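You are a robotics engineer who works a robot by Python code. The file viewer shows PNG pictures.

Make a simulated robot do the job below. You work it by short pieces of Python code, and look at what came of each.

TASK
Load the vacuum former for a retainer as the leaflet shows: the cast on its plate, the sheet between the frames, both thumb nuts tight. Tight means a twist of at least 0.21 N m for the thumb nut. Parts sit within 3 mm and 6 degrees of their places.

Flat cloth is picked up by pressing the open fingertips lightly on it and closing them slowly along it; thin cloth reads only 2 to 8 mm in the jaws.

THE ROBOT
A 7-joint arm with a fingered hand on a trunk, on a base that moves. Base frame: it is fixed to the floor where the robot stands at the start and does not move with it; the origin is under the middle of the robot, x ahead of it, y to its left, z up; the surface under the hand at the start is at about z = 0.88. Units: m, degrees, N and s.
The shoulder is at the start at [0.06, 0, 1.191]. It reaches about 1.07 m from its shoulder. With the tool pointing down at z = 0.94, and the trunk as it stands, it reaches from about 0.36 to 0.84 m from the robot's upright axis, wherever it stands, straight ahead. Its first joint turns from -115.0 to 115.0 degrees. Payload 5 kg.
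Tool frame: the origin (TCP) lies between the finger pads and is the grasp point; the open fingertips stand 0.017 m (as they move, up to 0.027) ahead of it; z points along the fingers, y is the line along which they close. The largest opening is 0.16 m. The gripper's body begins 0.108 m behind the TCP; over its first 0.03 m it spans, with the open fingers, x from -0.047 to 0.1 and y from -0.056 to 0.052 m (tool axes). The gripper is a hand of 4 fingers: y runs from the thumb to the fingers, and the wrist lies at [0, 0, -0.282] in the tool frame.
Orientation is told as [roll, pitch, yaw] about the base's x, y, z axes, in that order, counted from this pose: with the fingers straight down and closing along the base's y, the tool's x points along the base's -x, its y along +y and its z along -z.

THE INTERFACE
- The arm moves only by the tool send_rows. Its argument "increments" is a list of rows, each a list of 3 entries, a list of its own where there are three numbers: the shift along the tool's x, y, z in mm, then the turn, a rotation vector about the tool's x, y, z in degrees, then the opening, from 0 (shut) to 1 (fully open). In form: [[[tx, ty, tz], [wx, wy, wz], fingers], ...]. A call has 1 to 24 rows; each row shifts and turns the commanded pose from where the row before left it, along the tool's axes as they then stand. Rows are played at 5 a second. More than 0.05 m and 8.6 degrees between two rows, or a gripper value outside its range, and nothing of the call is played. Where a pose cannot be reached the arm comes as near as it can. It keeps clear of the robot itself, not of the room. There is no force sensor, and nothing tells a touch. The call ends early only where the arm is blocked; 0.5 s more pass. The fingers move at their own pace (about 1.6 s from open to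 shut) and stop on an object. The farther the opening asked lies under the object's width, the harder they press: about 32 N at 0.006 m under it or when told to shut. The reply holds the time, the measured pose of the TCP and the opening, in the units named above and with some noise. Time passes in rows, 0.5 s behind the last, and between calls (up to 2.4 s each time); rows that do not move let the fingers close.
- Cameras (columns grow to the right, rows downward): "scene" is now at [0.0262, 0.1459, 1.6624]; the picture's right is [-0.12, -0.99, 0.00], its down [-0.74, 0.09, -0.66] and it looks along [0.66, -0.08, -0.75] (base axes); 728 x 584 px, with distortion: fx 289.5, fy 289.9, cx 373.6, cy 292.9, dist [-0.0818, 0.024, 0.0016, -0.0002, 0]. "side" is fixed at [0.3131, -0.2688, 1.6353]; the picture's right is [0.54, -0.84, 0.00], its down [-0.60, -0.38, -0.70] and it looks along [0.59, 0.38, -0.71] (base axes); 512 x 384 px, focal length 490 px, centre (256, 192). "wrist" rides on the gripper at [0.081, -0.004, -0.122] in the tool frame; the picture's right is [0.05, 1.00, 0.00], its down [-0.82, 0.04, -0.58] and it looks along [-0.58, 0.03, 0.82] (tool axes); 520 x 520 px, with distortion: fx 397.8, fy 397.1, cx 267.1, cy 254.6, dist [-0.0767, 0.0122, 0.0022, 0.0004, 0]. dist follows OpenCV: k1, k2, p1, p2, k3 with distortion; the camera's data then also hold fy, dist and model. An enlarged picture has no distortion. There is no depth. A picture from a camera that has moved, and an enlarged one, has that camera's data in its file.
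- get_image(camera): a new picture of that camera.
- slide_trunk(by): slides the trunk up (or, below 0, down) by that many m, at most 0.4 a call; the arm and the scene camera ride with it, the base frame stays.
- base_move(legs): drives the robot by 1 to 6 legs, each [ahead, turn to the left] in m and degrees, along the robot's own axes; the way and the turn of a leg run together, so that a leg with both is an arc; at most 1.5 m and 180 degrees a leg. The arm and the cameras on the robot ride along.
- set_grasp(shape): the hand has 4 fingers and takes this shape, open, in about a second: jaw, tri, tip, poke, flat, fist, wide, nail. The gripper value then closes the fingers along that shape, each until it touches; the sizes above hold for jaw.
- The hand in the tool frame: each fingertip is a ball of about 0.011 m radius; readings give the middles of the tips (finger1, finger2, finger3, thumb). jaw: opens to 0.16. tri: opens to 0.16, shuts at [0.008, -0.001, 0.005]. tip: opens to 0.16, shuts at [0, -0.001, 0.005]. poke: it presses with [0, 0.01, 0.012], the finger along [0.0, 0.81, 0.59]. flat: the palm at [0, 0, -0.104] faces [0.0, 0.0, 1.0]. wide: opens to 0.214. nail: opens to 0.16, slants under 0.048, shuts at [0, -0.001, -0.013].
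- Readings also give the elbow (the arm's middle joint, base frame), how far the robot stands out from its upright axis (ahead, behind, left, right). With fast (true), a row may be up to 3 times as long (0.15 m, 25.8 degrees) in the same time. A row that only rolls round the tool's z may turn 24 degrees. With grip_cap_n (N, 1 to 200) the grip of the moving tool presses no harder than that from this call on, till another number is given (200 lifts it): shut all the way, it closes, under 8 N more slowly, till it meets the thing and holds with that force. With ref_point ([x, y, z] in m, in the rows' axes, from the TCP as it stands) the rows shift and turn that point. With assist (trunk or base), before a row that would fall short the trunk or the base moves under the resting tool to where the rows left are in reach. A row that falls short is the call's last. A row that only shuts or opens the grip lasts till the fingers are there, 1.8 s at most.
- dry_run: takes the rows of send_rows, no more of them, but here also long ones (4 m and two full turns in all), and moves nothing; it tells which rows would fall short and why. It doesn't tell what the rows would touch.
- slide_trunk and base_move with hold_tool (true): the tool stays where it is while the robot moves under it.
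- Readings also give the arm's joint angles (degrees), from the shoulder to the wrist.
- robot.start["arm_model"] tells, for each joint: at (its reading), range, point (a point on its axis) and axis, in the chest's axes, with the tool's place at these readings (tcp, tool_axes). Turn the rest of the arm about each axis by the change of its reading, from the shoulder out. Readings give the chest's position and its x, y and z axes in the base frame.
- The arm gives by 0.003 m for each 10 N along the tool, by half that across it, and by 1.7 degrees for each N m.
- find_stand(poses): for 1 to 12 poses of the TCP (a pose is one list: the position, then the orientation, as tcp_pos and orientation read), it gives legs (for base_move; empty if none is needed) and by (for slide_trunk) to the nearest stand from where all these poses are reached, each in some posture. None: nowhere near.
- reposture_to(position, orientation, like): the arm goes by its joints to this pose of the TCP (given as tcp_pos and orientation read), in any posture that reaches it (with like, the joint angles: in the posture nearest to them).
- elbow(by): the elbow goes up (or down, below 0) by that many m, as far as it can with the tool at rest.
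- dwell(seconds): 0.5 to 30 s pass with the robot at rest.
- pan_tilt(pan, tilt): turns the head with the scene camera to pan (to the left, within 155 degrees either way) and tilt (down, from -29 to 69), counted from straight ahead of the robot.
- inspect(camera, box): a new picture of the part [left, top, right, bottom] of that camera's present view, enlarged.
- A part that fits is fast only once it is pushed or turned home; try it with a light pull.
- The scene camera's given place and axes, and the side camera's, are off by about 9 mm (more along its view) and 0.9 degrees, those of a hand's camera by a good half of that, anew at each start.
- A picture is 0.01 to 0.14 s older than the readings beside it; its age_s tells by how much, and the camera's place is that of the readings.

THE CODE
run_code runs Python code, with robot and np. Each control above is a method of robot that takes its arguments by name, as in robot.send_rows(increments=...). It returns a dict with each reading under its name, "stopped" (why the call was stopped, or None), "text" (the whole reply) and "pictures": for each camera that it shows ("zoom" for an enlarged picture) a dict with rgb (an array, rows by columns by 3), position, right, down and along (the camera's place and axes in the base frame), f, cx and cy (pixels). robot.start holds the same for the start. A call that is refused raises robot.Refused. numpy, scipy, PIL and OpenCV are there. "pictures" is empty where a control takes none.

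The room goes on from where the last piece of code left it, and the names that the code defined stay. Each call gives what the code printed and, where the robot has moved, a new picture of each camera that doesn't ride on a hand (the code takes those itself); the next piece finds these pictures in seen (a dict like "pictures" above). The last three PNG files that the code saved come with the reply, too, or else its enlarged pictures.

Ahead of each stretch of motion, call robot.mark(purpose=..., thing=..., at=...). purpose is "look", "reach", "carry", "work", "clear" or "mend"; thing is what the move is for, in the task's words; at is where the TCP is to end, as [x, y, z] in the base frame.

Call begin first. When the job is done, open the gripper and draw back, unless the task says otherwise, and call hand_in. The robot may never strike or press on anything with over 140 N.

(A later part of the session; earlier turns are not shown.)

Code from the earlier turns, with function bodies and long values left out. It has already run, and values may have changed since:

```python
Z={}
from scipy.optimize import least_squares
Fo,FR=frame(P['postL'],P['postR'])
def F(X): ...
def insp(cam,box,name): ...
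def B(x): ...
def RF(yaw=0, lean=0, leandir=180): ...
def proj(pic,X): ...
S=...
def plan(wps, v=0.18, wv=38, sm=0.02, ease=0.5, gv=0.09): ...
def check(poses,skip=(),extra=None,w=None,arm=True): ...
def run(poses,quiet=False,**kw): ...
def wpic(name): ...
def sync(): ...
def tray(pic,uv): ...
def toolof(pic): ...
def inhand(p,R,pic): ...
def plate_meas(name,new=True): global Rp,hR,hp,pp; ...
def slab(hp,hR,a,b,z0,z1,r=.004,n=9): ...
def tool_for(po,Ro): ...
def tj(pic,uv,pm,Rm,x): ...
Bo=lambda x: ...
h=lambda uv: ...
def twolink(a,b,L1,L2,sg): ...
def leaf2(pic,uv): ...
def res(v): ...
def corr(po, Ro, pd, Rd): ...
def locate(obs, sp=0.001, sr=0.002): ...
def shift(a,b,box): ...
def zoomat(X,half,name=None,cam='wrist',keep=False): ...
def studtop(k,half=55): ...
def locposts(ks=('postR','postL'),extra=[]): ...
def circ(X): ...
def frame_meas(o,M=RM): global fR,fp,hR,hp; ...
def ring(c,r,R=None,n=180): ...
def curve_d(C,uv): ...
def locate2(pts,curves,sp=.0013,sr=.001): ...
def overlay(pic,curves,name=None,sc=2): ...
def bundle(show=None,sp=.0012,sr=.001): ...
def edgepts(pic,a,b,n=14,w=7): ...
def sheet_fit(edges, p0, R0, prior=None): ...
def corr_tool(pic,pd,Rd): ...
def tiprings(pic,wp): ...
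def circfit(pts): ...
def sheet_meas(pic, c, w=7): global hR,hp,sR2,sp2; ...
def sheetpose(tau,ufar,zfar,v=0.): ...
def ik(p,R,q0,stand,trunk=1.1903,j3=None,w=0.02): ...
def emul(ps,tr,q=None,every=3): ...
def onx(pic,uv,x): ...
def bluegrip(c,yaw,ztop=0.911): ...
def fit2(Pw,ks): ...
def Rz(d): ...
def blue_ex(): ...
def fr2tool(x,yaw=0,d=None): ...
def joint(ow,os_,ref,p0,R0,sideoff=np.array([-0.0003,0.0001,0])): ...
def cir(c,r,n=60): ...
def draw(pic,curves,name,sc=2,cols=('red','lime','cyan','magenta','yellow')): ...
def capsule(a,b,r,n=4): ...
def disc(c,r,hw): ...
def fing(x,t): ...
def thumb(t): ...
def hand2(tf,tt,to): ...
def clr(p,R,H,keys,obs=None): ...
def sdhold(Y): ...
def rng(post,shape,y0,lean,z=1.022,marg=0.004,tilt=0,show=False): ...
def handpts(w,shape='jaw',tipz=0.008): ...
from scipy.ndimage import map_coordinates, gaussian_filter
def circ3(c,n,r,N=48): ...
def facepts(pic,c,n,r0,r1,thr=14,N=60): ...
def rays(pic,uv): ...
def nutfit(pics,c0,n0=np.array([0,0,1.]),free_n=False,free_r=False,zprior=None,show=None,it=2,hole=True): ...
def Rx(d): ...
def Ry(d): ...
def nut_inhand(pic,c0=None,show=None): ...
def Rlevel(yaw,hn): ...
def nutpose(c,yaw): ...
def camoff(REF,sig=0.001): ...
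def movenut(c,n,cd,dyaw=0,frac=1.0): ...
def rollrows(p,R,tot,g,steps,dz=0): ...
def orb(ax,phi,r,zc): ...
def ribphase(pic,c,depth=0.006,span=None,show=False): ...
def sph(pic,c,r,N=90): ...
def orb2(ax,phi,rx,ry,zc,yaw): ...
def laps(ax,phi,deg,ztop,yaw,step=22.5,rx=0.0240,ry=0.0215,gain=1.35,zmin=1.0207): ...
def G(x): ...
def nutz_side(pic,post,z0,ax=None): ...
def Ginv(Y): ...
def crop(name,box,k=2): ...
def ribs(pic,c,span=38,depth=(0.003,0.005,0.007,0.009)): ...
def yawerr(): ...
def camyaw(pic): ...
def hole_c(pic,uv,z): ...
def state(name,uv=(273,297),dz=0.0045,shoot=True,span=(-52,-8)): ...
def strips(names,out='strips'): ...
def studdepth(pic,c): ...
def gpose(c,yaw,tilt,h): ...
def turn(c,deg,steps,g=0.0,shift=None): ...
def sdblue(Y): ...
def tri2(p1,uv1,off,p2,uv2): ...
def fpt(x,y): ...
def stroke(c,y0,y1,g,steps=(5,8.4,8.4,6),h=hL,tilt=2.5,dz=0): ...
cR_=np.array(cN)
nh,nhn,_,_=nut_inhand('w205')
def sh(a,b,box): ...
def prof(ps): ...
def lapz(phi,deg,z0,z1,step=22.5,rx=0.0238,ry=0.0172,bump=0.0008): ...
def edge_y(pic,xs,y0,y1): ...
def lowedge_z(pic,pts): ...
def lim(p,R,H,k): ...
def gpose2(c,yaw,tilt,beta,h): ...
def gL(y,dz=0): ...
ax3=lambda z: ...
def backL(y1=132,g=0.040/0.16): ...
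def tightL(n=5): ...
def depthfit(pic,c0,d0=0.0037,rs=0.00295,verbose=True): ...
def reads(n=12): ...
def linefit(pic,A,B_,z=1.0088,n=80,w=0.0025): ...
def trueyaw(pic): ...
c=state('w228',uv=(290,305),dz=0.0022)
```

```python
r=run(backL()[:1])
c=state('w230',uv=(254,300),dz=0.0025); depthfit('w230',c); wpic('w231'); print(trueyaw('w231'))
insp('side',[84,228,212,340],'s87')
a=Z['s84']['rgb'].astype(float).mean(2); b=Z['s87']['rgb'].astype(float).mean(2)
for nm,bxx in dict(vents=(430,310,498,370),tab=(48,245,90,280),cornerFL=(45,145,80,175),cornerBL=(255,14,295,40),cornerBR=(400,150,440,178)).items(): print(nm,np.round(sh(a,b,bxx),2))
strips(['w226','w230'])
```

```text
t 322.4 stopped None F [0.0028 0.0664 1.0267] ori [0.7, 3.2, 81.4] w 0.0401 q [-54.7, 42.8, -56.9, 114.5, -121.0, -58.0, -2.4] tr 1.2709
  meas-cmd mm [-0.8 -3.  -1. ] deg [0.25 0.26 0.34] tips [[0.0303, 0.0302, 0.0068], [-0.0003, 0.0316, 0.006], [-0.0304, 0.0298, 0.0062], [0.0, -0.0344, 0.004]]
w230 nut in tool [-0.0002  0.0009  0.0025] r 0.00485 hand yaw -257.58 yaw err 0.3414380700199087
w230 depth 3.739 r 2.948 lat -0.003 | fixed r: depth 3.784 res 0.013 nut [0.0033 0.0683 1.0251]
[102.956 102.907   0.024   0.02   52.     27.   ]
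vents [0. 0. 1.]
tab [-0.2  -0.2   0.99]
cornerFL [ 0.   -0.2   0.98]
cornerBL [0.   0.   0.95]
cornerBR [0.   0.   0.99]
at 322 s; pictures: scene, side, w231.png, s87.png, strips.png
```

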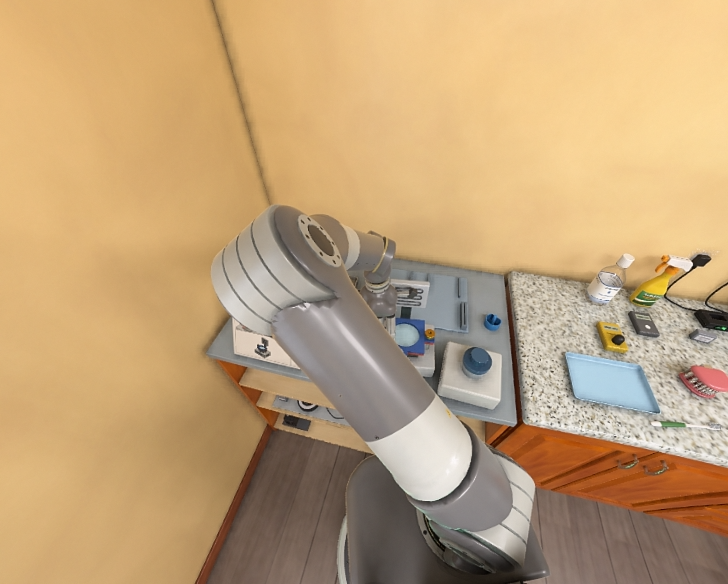

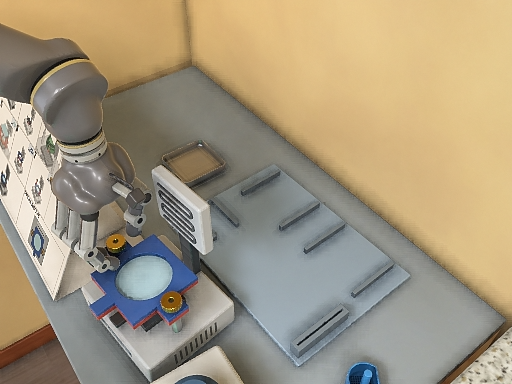

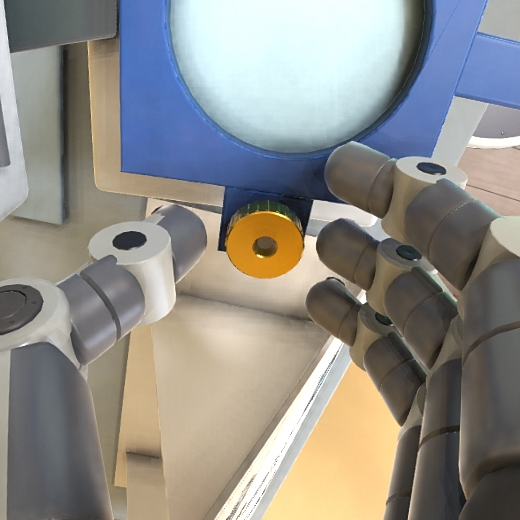

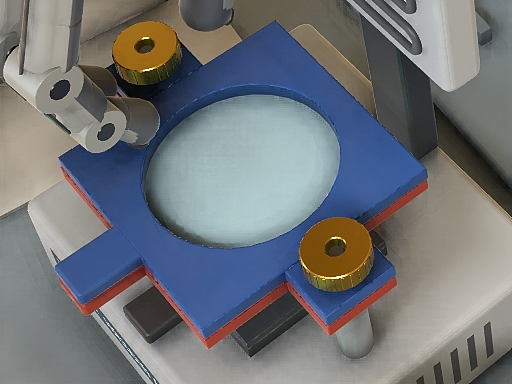

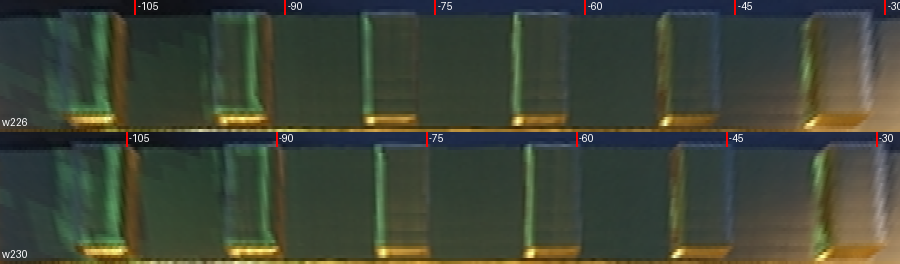

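```python
TL=1.3; hT=(0,0.0012,0.0031)
gq=0.012/0.16
r=run(backL()[1:]+[gL(132)+(gq,)]*5,grip_cap_n=200)
nm=['w232','w233','w234','w235','w236']
c=state(nm[0],uv=(280,300),dz=0.0022)
for k in range(4):
    r=run([gL(132-7.5*(k+1))+(gq,)])
    c=state(nm[k+1],uv=(280,300),dz=0.0022)
    if (S['pm']-S['pc'])[2]>0.003: print('riding up'); nm=nm[:k+2]; break
strips(nm)
```

```text
t 325.7 stopped None F [0.0066 0.0705 1.0264] ori [1.0, 3.3, 111.3] w 0.0155 q [-52.6, 39.7, -52.9, 115.2, -126.3, -53.3, -30.3] tr 1.2699
  meas-cmd mm [ 2.9  0.5 -1. ] deg [ 0.35 -0.09  0.22] tips [[0.0302, 0.0086, 0.0029], [0.0, 0.0243, 0.0077], [-0.0299, 0.0102, 0.0031], [0.0, -0.0182, 0.0025]]
w232 nut in tool [-0.      0.0043  0.0023] r 0.00481 hand yaw -227.71 yaw err 0.2220807362943575
t 326.4 stopped None F [0.0068 0.0701 1.0269] ori [1.0, 3.3, 103.9] w 0.0142 q [-53.1, 40.5, -53.9, 115.0, -124.9, -54.5, -23.4] tr 1.2699
  meas-cmd mm [ 2.9  0.2 -0.5] deg [ 0.34 -0.13  0.32] tips [[0.0304, 0.0062, 0.0024], [0.0003, 0.0229, 0.0069], [-0.0299, 0.0102, 0.0031], [0.0, -0.0182, 0.0025]]
w233 nut in tool [0.0008 0.0036 0.0023] r 0.00481 hand yaw -235.12 yaw err 0.32208040430794355
t 327.1 stopped None F [0.0066 0.0696 1.0267] ori [1.0, 3.5, 96.9] w 0.0145 q [-53.7, 41.5, -55.0, 114.6, -123.8, -55.9, -16.4] tr 1.2699
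  meas-cmd mm [ 2.7 -0.2 -0.7] deg [ 0.14 -0.27  0.82] tips [[0.0296, 0.0093, 0.0039], [0.0003, 0.0229, 0.0069], [-0.0303, 0.0114, 0.0047], [-0.0003, -0.0197, 0.0034]]
w234 nut in tool [0.0008 0.0032 0.0023] r 0.00481 hand yaw -242.23 yaw err 0.8226064257082337
t 327.7 stopped None F [0.0063 0.0687 1.0282] ori [1.0, 3.3, 89.2] w 0.0145 q [-53.9, 42.2, -55.8, 114.2, -122.4, -57.2, -9.4] tr 1.2699
  meas-cmd mm [ 2.3 -0.9  0.8] deg [ 0.29 -0.22  0.62] tips [[0.0298, 0.0089, 0.003], [0.0003, 0.0229, 0.0069], [-0.0297, 0.0092, 0.0043], [-0.0003, -0.0197, 0.0034]]
w235 nut in tool [0.0006 0.0032 0.0023] r 0.00481 hand yaw -249.76 yaw err 0.6220794083438355
t 328.3 stopped None F [0.006  0.0686 1.0281] ori [1.1, 3.1, 81.7] w 0.0151 q [-54.2, 43.0, -56.6, 113.9, -120.9, -58.6, -2.2] tr 1.2699
  meas-cmd mm [ 1.9 -0.9  0.7] deg [ 0.43 -0.11  0.62] tips [[0.0298, 0.0089, 0.003], [0.0003, 0.0229, 0.0069], [-0.03, 0.0115, 0.0037], [-0.0003, -0.0197, 0.0034]]
w236 nut in tool [0.0006 0.0032 0.0023] r 0.00482 hand yaw -257.35 yaw err 0.6157958071616744
at 328 s; pictures: scene, side, w235.png, w236.png, strips.png
```

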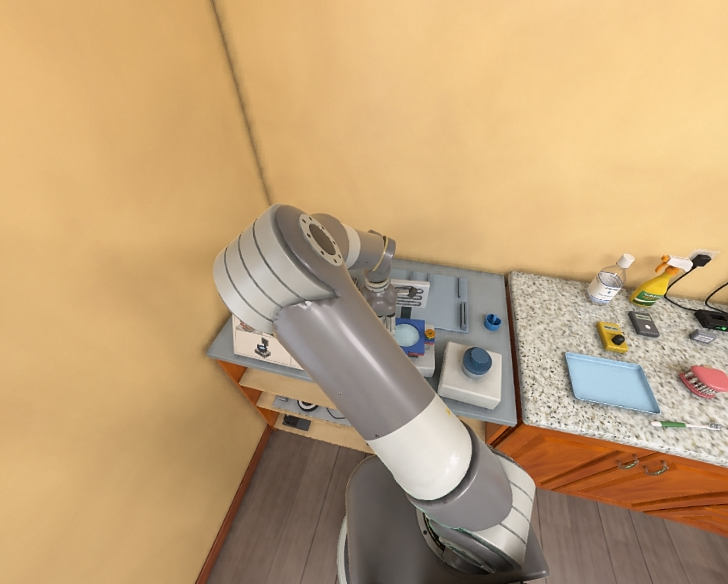

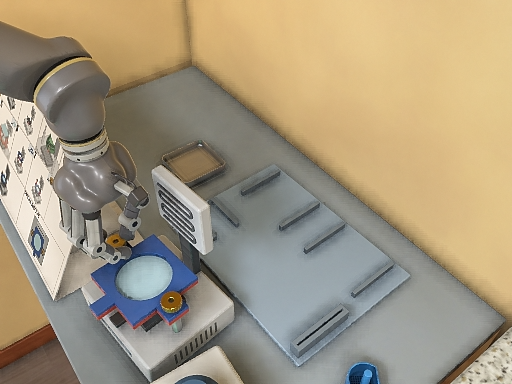

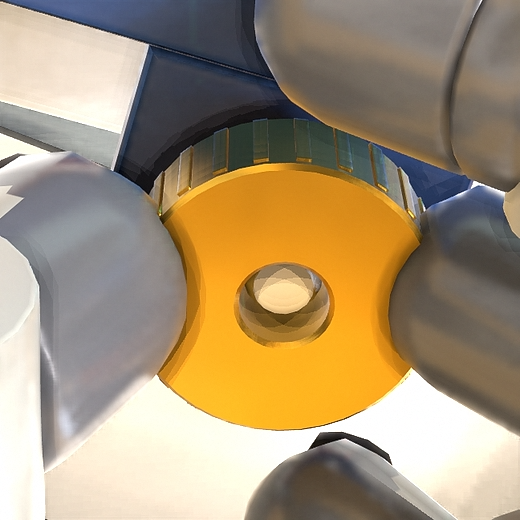

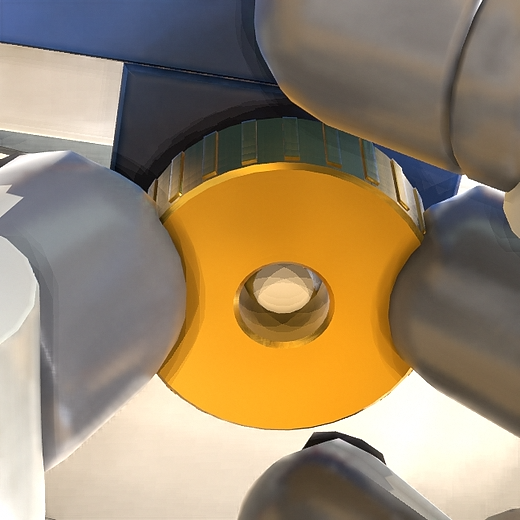

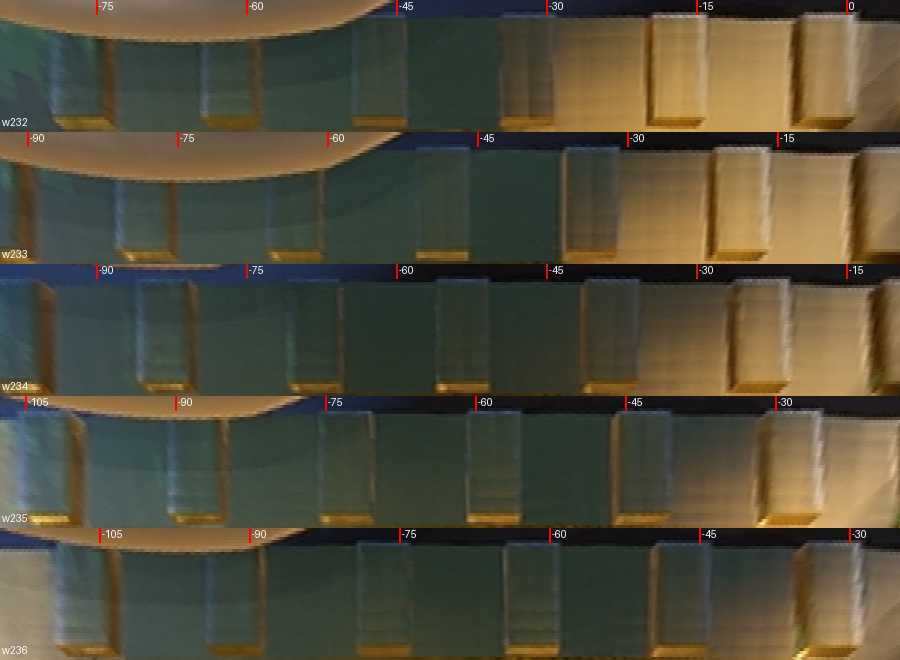

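```python
wpic('w237'); y1=trueyaw('w237'); q1=S['q'].copy(); print('loaded',y1,y1[:2].mean(),'q7',S['q'][6],yawerr())
r=run(backL()[:1]); wpic('w238'); y2=trueyaw('w238'); print('open',y2,y2[:2].mean(),'q7',S['q'][6],yawerr())
c=state('w239',uv=(254,300),dz=0.0025); depthfit('w239',c)
strips(['w230','w236','w239'])
print('nh',nh)
```

```text
loaded [103.487 103.253   0.014   0.026  51.     27.   ] 103.37 q7 -2.2 0.6157958071616744
t 329.7 stopped None F [0.0055 0.0687 1.0259] ori [1.2, 3.3, 81.3] w 0.0388 q [-54.1, 43.1, -56.6, 114.0, -120.9, -58.7, -1.9] tr 1.2699
  meas-cmd mm [ 1.4 -0.8 -1.5] deg [ 0.22 -0.06  0.21] tips [[0.0304, 0.0298, 0.0058], [0.0005, 0.0307, 0.0067], [-0.0297, 0.0301, 0.0061], [0.0, -0.0331, 0.0042]]
open [102.851 102.679   0.029   0.032  52.     27.   ] 102.765 q7 -1.9 0.2102214452482847
w239 nut in tool [-0.0005  0.001   0.0025] r 0.00463 hand yaw -257.85 yaw err 0.2102214452482847
w239 depth 3.715 r 2.947 lat -0.004 | fixed r: depth 3.762 res 0.018 nut [0.004  0.0691 1.0249]
nh [0.0004 0.0003 0.0045]
at 330 s; pictures: scene, side, w238.png, w239.png, strips.png
```

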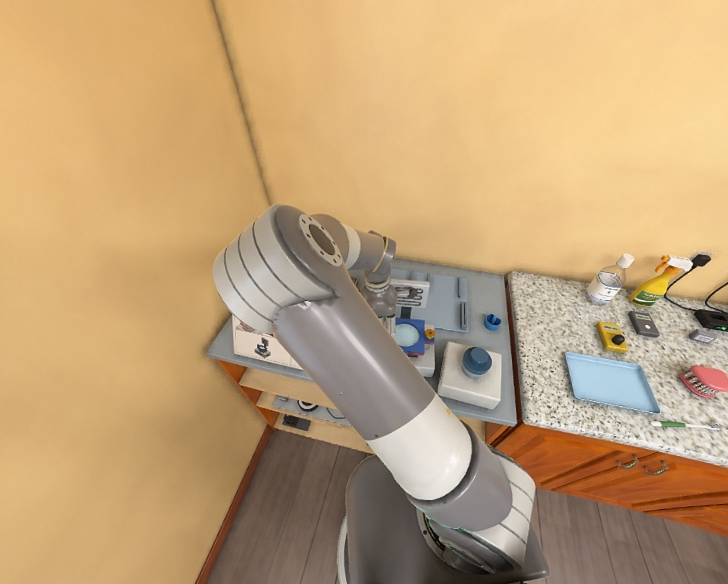

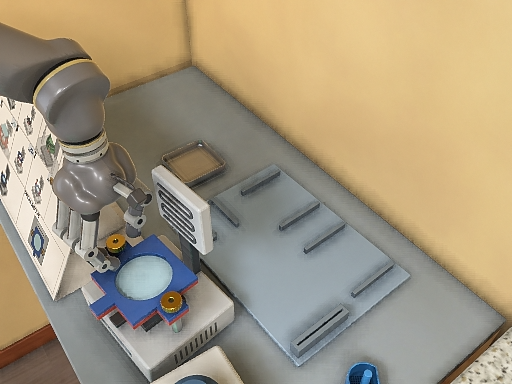

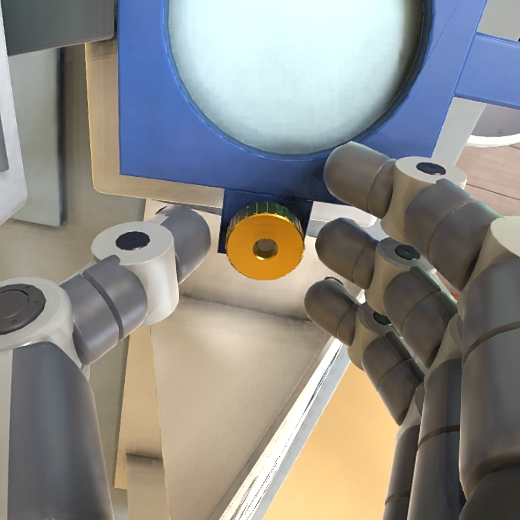

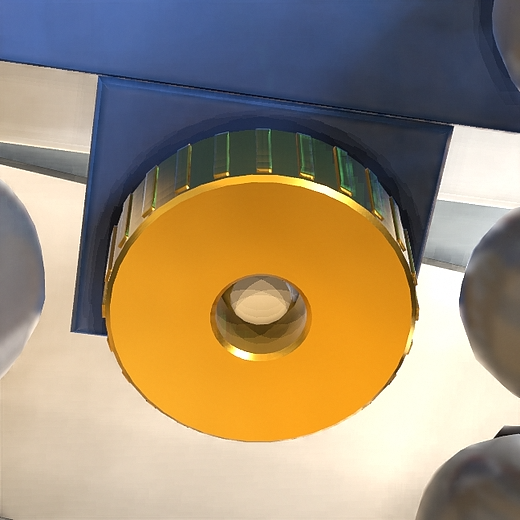

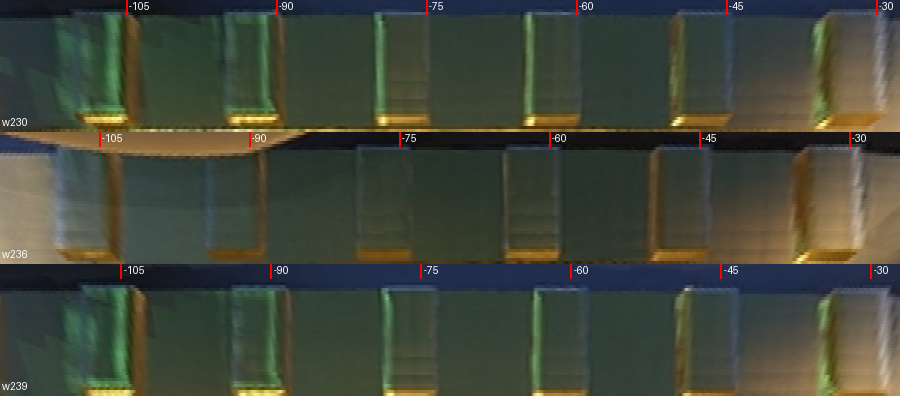

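```python
gq=0.011/0.16
def tightL2(n=5,gq=gq,dz=-0.0008):
    s=np.cumsum([5,8,8,6,3])/30
    return [gL(132)+(gq,)]*n+[gL(132-30*f,dz*f)+(gq,) for f in s]
r=run(backL()[1:]+tightL2(),grip_cap_n=200)
c=state('w240',uv=(285,303),dz=0.0022); wpic('w241'); y1=trueyaw('w241'); print('loaded',y1,y1[:2].mean(),'q7',S['q'][6],yawerr())
p,R=gL(102); r=run([(p,R,0.040/0.16)]); wpic('w242'); y2=trueyaw('w242'); print('open',y2,y2[:2].mean(),'q7',S['q'][6],yawerr())
c=state('w243',uv=(258,312),dz=0.0025); depthfit('w243',c)
strips(['w239','w240','w243'])
```

```text
t 333.9 stopped None F [0.0072 0.0703 1.0274] ori [1.2, 3.1, 81.8] w 0.0153 q [-54.0, 43.0, -56.5, 113.6, -121.0, -58.8, -2.0] tr 1.2699
  meas-cmd mm [3.1 0.9 0.8] deg [ 0.41 -0.01  0.71] tips [[0.0306, 0.0093, 0.0023], [0.0006, 0.0221, 0.0071], [-0.0303, 0.0091, 0.003], [-0.0006, -0.0167, 0.0025]]
w240 nut in tool [0.0016 0.004  0.0024] r 0.00479 hand yaw -257.21 yaw err 0.7100402137674493
loaded [103.406 103.373   0.015   0.031  51.     27.   ] 103.3895 q7 -2.0 0.7100402137674493
t 335.4 stopped None F [0.0044 0.0675 1.0271] ori [1.4, 3.2, 81.2] w 0.0401 q [-54.0, 43.1, -56.5, 113.8, -121.0, -59.1, -1.6] tr 1.2699
  meas-cmd mm [ 0.3 -1.9 -0.3] deg [0.27 0.16 0.1 ] tips [[0.03, 0.0304, 0.0058], [0.0002, 0.0307, 0.0071], [-0.0303, 0.0301, 0.0062], [0.0003, -0.0333, 0.004]]
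open [102.819 102.733   0.019   0.023  52.     28.   ] 102.77600000000001 q7 -1.6 0.09844673010303932
w243 nut in tool [-0.0002  0.001   0.0025] r 0.00485 hand yaw -257.74 yaw err 0.09844673010303932
w243 depth 3.741 r 2.965 lat 0.016 | fixed r: depth 3.751 res 0.016 nut [0.0022 0.0683 1.0257]
at 335 s; pictures: scene, side, w242.png, w243.png, strips.png
```

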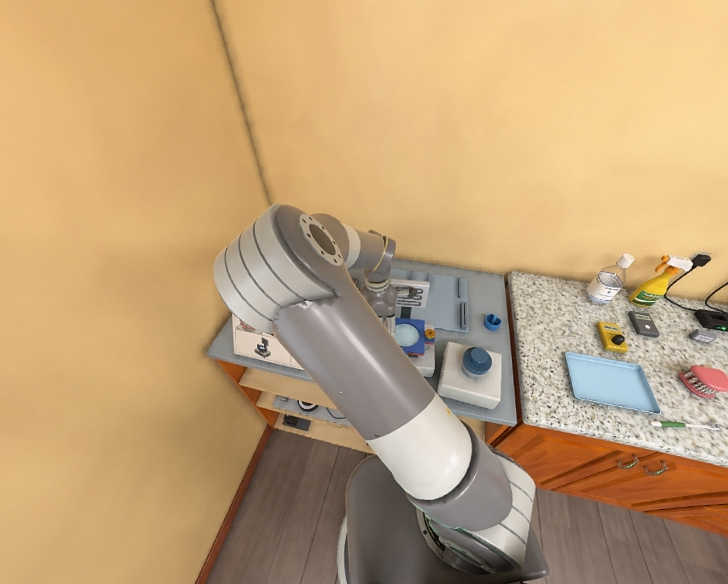

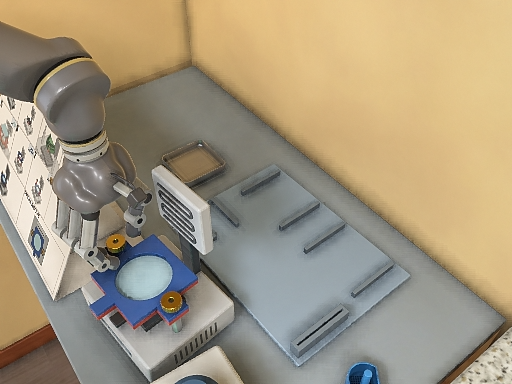

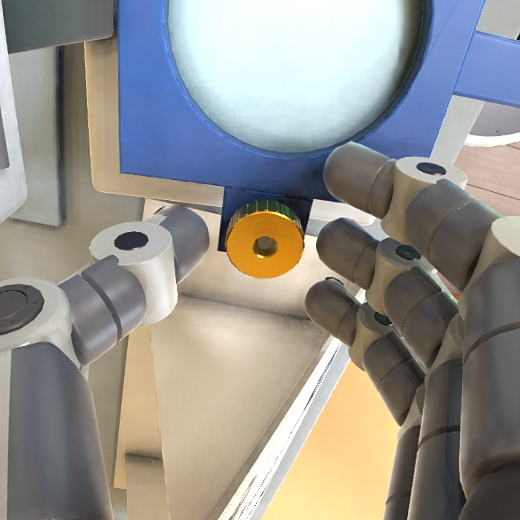

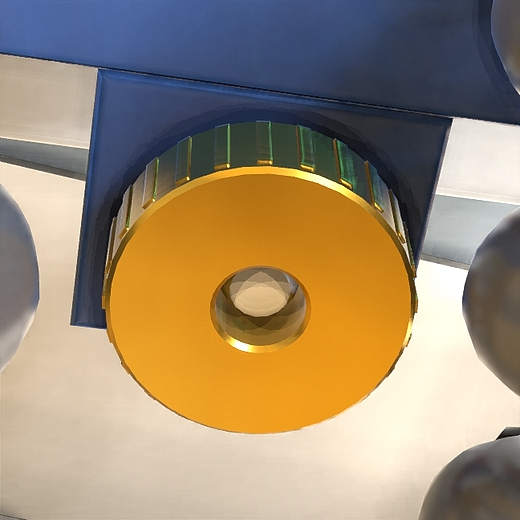

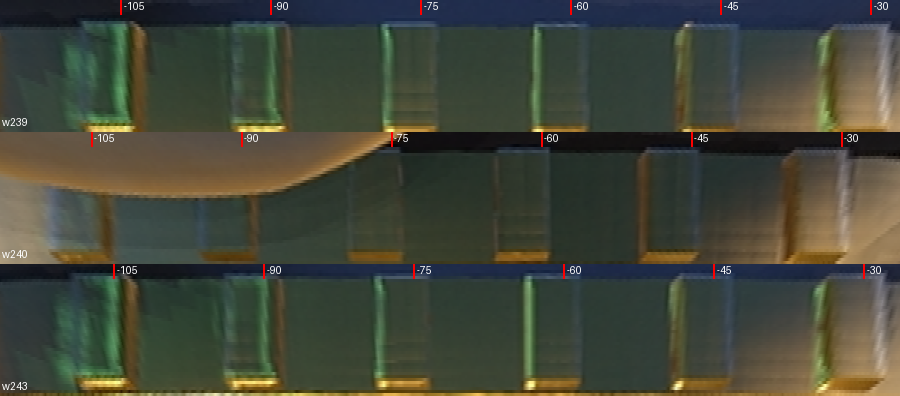

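```python
hR_=(0,0.0012,0.0041)
def gR(y,dz=0): return gpose(cR_+np.array([0,0,dz]),y,3,hR_)
pR,RR=gR(87); a=F(S['pc']); b=F(pR); g4=0.042/0.16
W=[(B([a[0]-0.001,a[1],1.050]),S['Rc'],g4),(B([a[0]-0.030,a[1]-0.035,1.054]),RF(98)@Rx(-2)@Ry(2),g4),(B([b[0]-0.038,b[1]+0.032,1.054]),RF(89)@Rx(-3),g4),(B([b[0]-0.003,b[1]+0.001,1.051]),RR,g4),(pR,RR,g4)]
ps=plan(W,v=[.1,.14,.14,.12,.06],wv=38,ease=.35); prof(ps); check(ps)
```

```text
[0.004 0.069 1.031] nutL:4 heater:7 leaf:8
[0.001 0.067 1.044] heater:5 nutL:9 coil:17
[-0.01   0.053  1.052] heater:8 coil:8 nutL:10
[-0.022  0.032  1.054] nutL:18 coil:20 heater:22
[-0.022  0.006  1.054] coil:23 heater:26 blue:27
[-0.019 -0.02   1.054] coil:23 heater:25 blue:27
[-0.012 -0.045  1.054] nutR:17 coil:18 heater:20
[ 0.003 -0.062  1.052] heater:8 coil:10 nutR:10
[ 0.016 -0.073  1.048] heater:7 nutR:10 coil:19
[ 0.02  -0.077  1.039] nutR:7 heater:11 blue:15
[ 0.022 -0.077  1.031] nutR:6 blue:7 heater:8
[ 0.022 -0.077  1.028] blue:4 nutR:6 heater:8
12 rows; clear blue:4 nutL:4 heater:5 nutR:6 leaf:8 | ik err 0.0 [ -38.   41.  -59.  119. -117.  -60.   -9.]
at 335 s; pictures: none, as the robot has not moved
```

```python
robot.mark(purpose='reach',thing='right thumb nut',at=list(np.round(pR,4)))
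r=run(ps)
c=state('w244',uv=(258,300),dz=0.0035); depthfit('w244',c); wpic('w245')
insp('side',[84,228,212,340],'s88')
```

```text
t 338.1 stopped None F [ 0.0234 -0.08    1.0268] ori [2.9, -0.2, 66.3] w 0.0406 q [-37.6, 41.2, -59.3, 119.2, -116.3, -60.2, -10.7] tr 1.2702
  meas-cmd mm [ 1.6 -2.8 -1.1] deg [ 0.19 -0.11  0.28] tips [[0.0301, 0.031, 0.0061], [0.0002, 0.0307, 0.0071], [-0.0307, 0.0307, 0.0053], [0.0003, -0.0333, 0.004]]
w244 nut in tool [-0.0002  0.0019  0.0036] r 0.00487 hand yaw 87.3 yaw err 0.28347748655047794
w244 depth 3.763 r 2.947 lat 0.013 | fixed r: depth 3.801 res 0.011 nut [ 0.0198 -0.078   1.0255]
at 338 s; pictures: scene, side, w244.png, w245.png, s88.png
```

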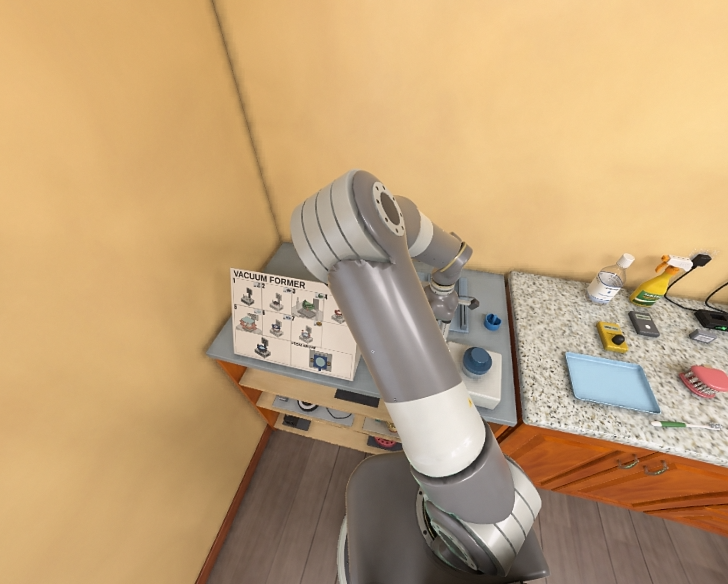

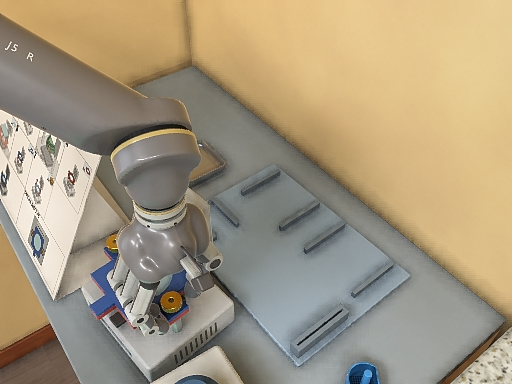

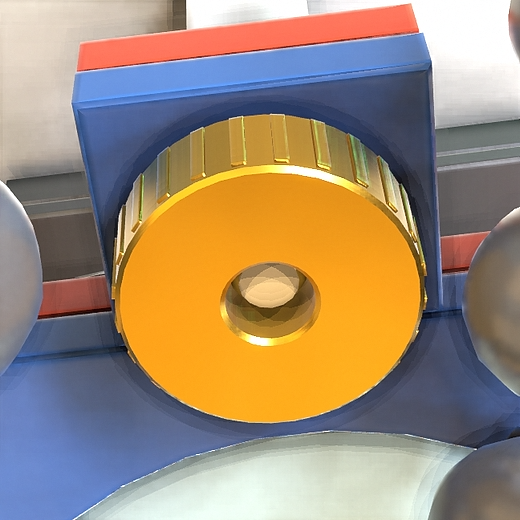

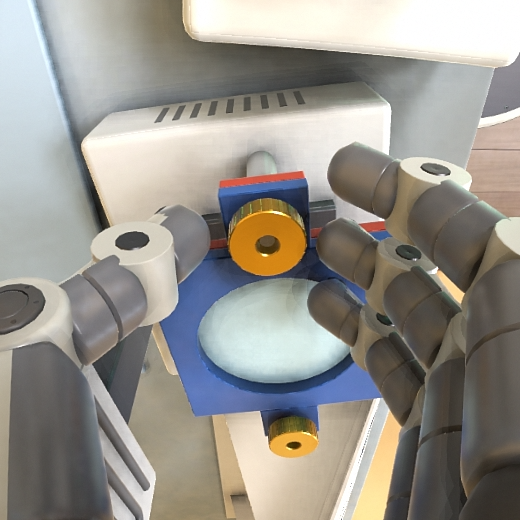

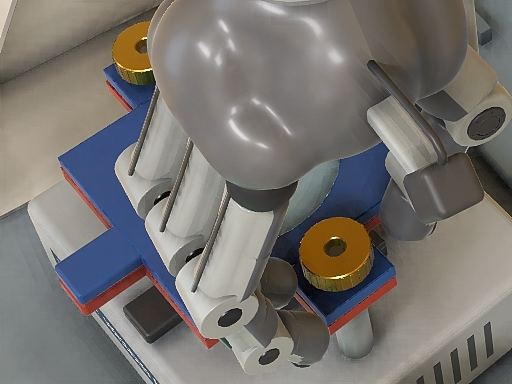

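```python
robot.mark(purpose='work',thing='right thumb nut',at=list(np.round(gR(42)[0],4)))
gq=0.011/0.16
s=np.cumsum([5,8,8,8,8,5,3])/45
r=run([gR(87)+(gq,)]*5+[gR(87-45*f,-0.0005*f)+(gq,) for f in s],grip_cap_n=200)
c=state('w246',uv=(285,297),dz=0.0033); depthfit('w246',c); wpic('w247')
strips(['w244','w246'])
```

```text
t 341.6 stopped None F [ 0.0245 -0.0821  1.0264] ori [3.2, 0.0, 21.5] w 0.02 q [-39.0, 43.7, -63.1, 120.1, -109.6, -62.8, 29.4] tr 1.2706
  meas-cmd mm [ 3.1 -3.8 -1. ] deg [0.15 0.13 0.48] tips [[0.0302, 0.0075, 0.0016], [0.0, 0.0269, 0.0071], [-0.0295, 0.0056, 0.0016], [-0.0003, -0.02, 0.0021]]
w246 nut in tool [-0.0003  0.0049  0.0036] r 0.00486 hand yaw 42.35 yaw err 0.48365188840077245
w246 depth 3.626 r 2.949 lat 0.010 | fixed r: depth 3.664 res 0.014 nut [ 0.0202 -0.0785  1.0248]
at 342 s; pictures: scene, side, w246.png, w247.png, strips.png
```

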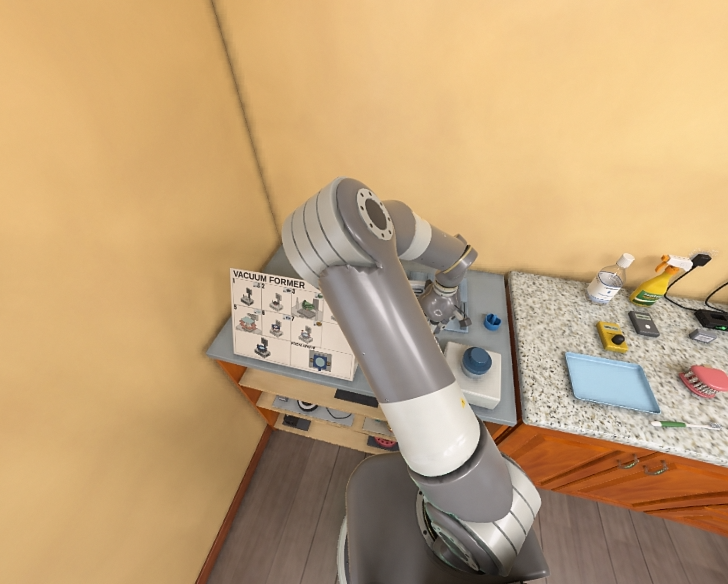

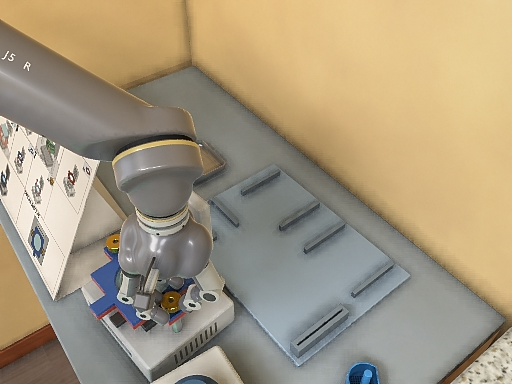

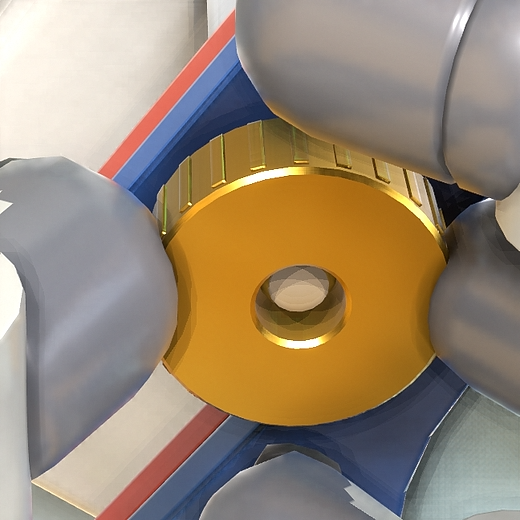

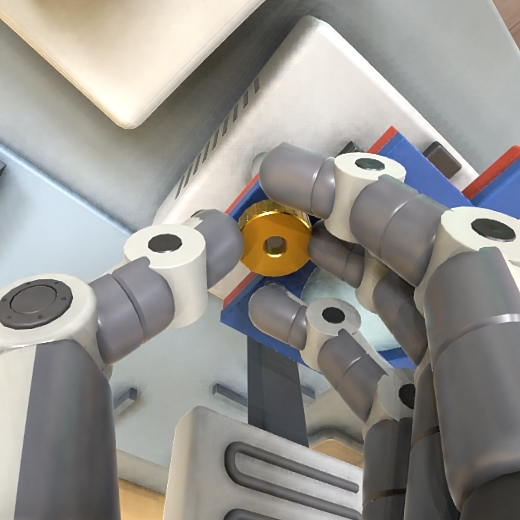

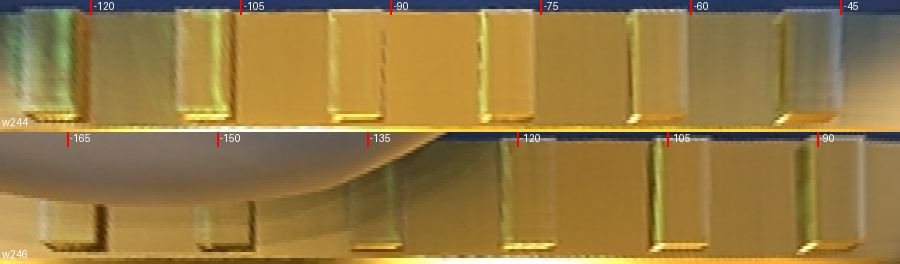

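```python
robot.mark(purpose='work',thing='right thumb nut',at=list(np.round(gR(-6)[0],4)))
s=np.cumsum([5,8,8,8,8,7,4])/48
r=run([gR(42-48*f,-0.0005)+(gq,) for f in s],grip_cap_n=200)
c=state('w248',uv=(290,297),dz=0.0033); depthfit('w248',c); wpic('w249')
strips(['w244','w246','w248'])
```

```text
t 343.3 stopped None F [ 0.0212 -0.0827  1.0266] ori [2.9, 0.1, -26.0] w 0.0191 q [-42.0, 45.3, -66.8, 122.6, -104.1, -63.0, 72.2] tr 1.2707
  meas-cmd mm [ 0.9 -4.1 -0.8] deg [-0.09  0.11  0.98] tips [[0.0302, 0.0075, 0.0016], [0.0, 0.0269, 0.0071], [-0.0295, 0.0056, 0.0016], [0.0009, -0.0198, 0.0027]]
w248 nut in tool [0.0007 0.005  0.0036] r 0.00488 hand yaw -5.06 yaw err 0.9837391465603158
w248 depth 3.538 r 2.937 lat 0.000 | fixed r: depth 3.595 res 0.012 nut [ 0.0203 -0.0781  1.0247]
at 343 s; pictures: scene, side, w248.png, w249.png, strips.png
```

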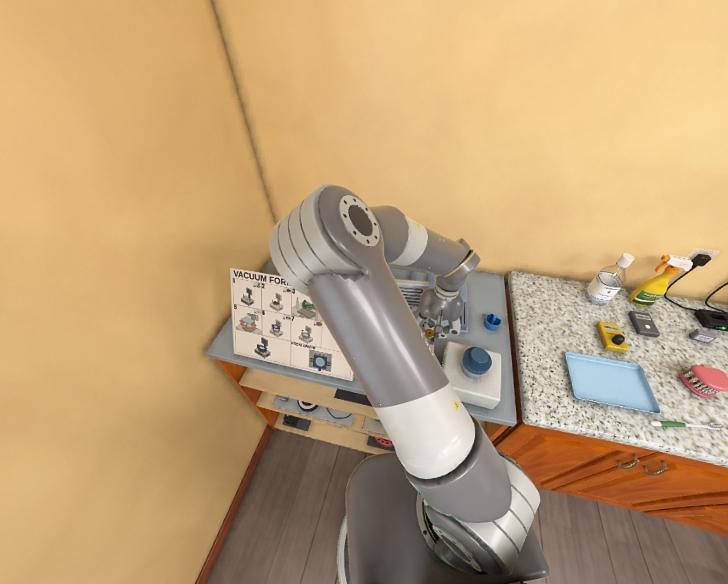

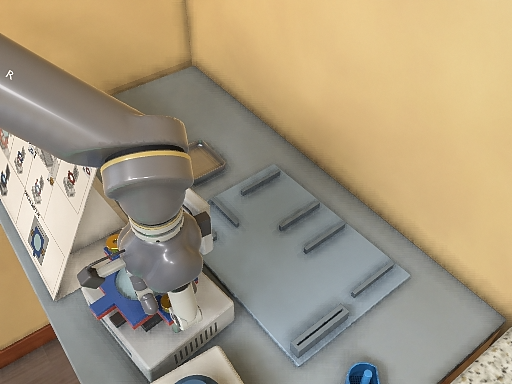

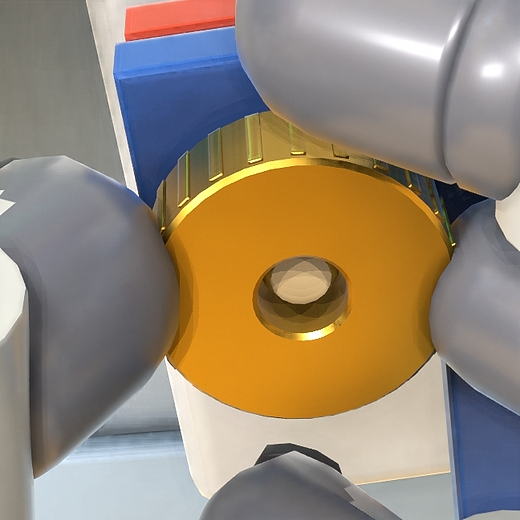

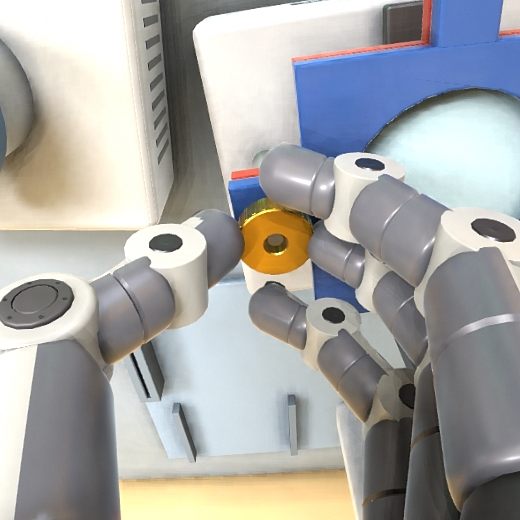

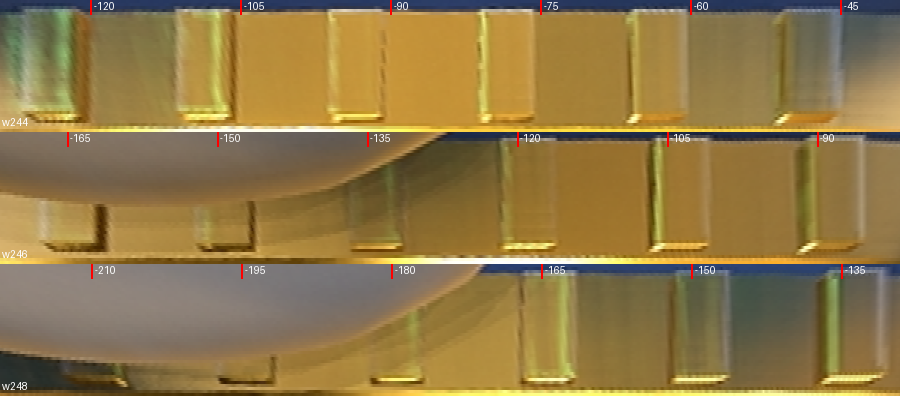

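```python
def trueyawR(pic):
    a1,e1,n1=linefit(pic,fpt(-0.059,-0.056)[:2],fpt(-0.059,-0.014)[:2],w=0.0016); a2,e2,n2=linefit(pic,fpt(-0.056,-0.059)[:2],fpt(-0.034,-0.059)[:2],w=0.0016); y=camyaw(pic)
    return np.round([y-(a1-90-7.13),y-(a2-7.13),e1,e2,n1,n2],3)
insp('side',[120,272,184,336],'s89')
print('loaded',trueyawR('w249'),'q7',S['q'][6],yawerr())
p,R=gR(-6); r=run([(p,R,0.040/0.16)]); wpic('w250'); print('open',trueyawR('w250'),'q7',S['q'][6],yawerr())
c=state('w251',uv=(265,297),dz=0.0036); depthfit('w251',c)
strips(['w248','w251'])
```

```text
loaded [-4.836 -3.98   0.014  0.022 51.    80.   ] q7 72.2 0.9837391465603158
t 344.8 stopped None F [ 0.0209 -0.0802  1.0264] ori [3.0, 0.1, -26.5] w 0.0398 q [-42.2, 45.3, -66.9, 122.5, -104.0, -63.1, 73.0] tr 1.2701
  meas-cmd mm [ 0.6 -1.7 -1.5] deg [0.01 0.1  0.48] tips [[0.0292, 0.0302, 0.0059], [0.0003, 0.0309, 0.0069], [-0.0294, 0.0282, 0.0058], [0.0002, -0.0323, 0.0041]]
open [-5.101 -5.057  0.002  0.01   4.    80.   ] q7 73.0 0.4836522567240953
w251 nut in tool [0.0006 0.0017 0.0037] r 0.00489 hand yaw -5.5 yaw err 0.4836522567240953
w251 depth 3.675 r 2.956 lat 0.004 | fixed r: depth 3.704 res 0.011 nut [ 0.0201 -0.0774  1.025 ]
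at 345 s; pictures: scene, side, w250.png, w251.png, strips.png
```

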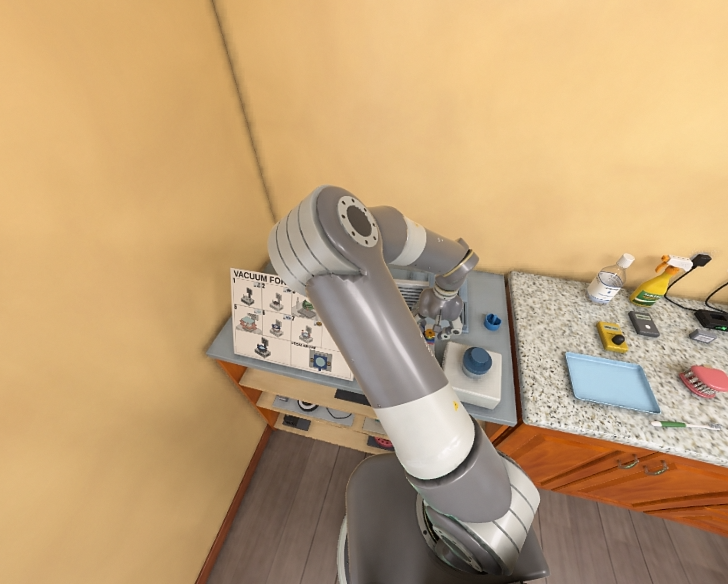

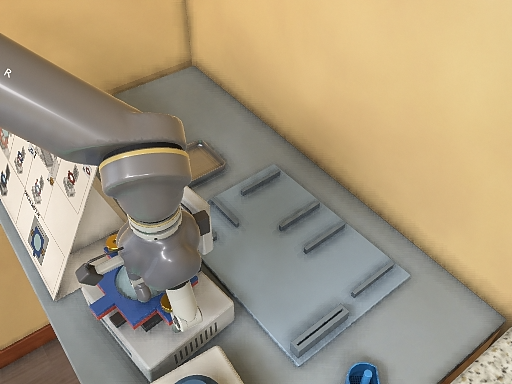

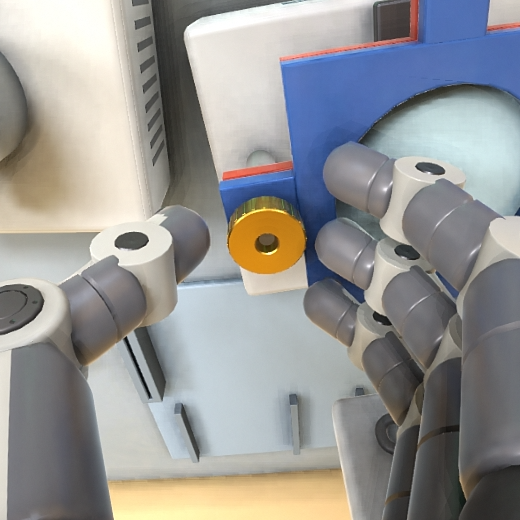

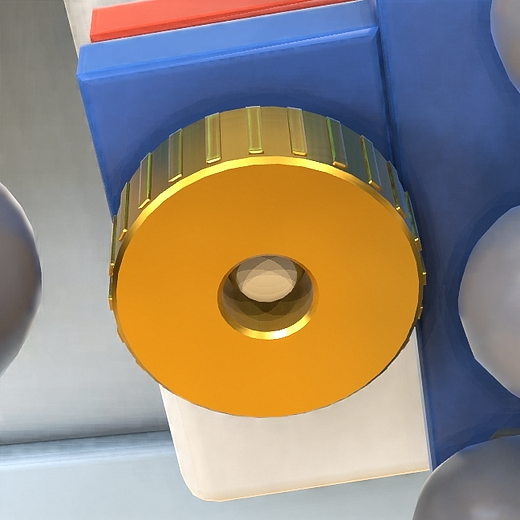

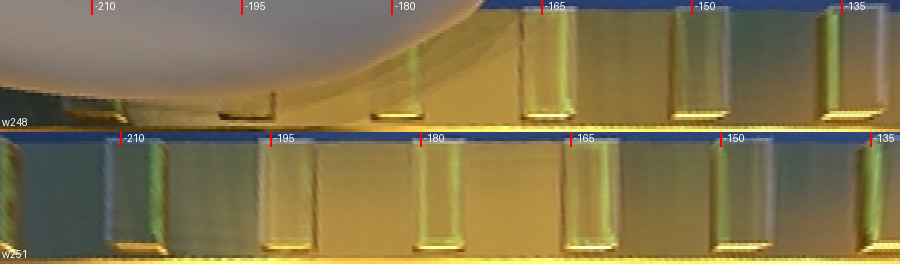

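```python
g40=0.040/0.16
ps=[gR(-6+30*f)+(g40,) for f in np.cumsum([6,8.2,8.2,7.6])/30]+[gR(24)+(gq,)]*5+[gR(24-30*f,-0.0004*f)+(gq,) for f in np.cumsum([5,8,8,6,3])/30]
r=run(ps,grip_cap_n=200)
c=state('w252',uv=(295,290),dz=0.0035); depthfit('w252',c); wpic('w253'); print('loaded',trueyawR('w253'),'q7',S['q'][6],yawerr())
p,R=gR(-6); robot.mark(purpose='clear',thing='right thumb nut',at=list(np.round(p,4)))
r=run([(p,R,g40)]); wpic('w254'); print('open',trueyawR('w254'),'q7',S['q'][6],yawerr())
c=state('w255',uv=(265,297),dz=0.0036); depthfit('w255',c)
strips(['w251','w252','w255'])
```

```text
t 348.9 stopped None F [ 0.0216 -0.0839  1.0256] ori [3.0, 0.2, -26.1] w 0.0198 q [-41.8, 45.3, -66.8, 122.6, -104.0, -63.1, 72.2] tr 1.2704
  meas-cmd mm [ 1.3 -5.4 -1.9] deg [0.02 0.2  0.88] tips [[0.0301, 0.0049, 0.0007], [0.0, 0.0275, 0.0071], [-0.0294, 0.0052, 0.0009], [0.0004, -0.0198, 0.002]]
w252 nut in tool [0.0008 0.0051 0.0038] r 0.0049 hand yaw -5.02 yaw err 0.8836514822381856
w252 depth 3.541 r 2.935 lat 0.017 | fixed r: depth 3.603 res 0.014 nut [ 0.0192 -0.077   1.0247]
loaded [-4.478 -4.343  0.001  0.012  5.    80.   ] q7 72.2 0.8836514822381856
t 350.4 stopped None F [ 0.0214 -0.0798  1.0271] ori [3.0, 0.2, -26.5] w 0.0402 q [-42.2, 45.3, -66.9, 122.5, -104.0, -63.2, 73.1] tr 1.2709
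  meas-cmd mm [ 1.1 -1.2 -0.8] deg [0.02 0.2  0.48] tips [[0.0299, 0.0301, 0.006], [0.0005, 0.0309, 0.0065], [-0.0296, 0.0299, 0.0058], [-0.0006, -0.0326, 0.0044]]
open [-5.194 -5.128  0.009  0.011 16.    80.   ] q7 73.1 0.4836518884007802
w255 nut in tool [0.0009 0.0016 0.0037] r 0.00487 hand yaw -5.53 yaw err 0.4836518884007802
w255 depth 3.653 r 2.946 lat 0.007 | fixed r: depth 3.697 res 0.014 nut [ 0.0203 -0.0779  1.0251]
at 350 s; pictures: scene, side, w254.png, w255.png, strips.png
```

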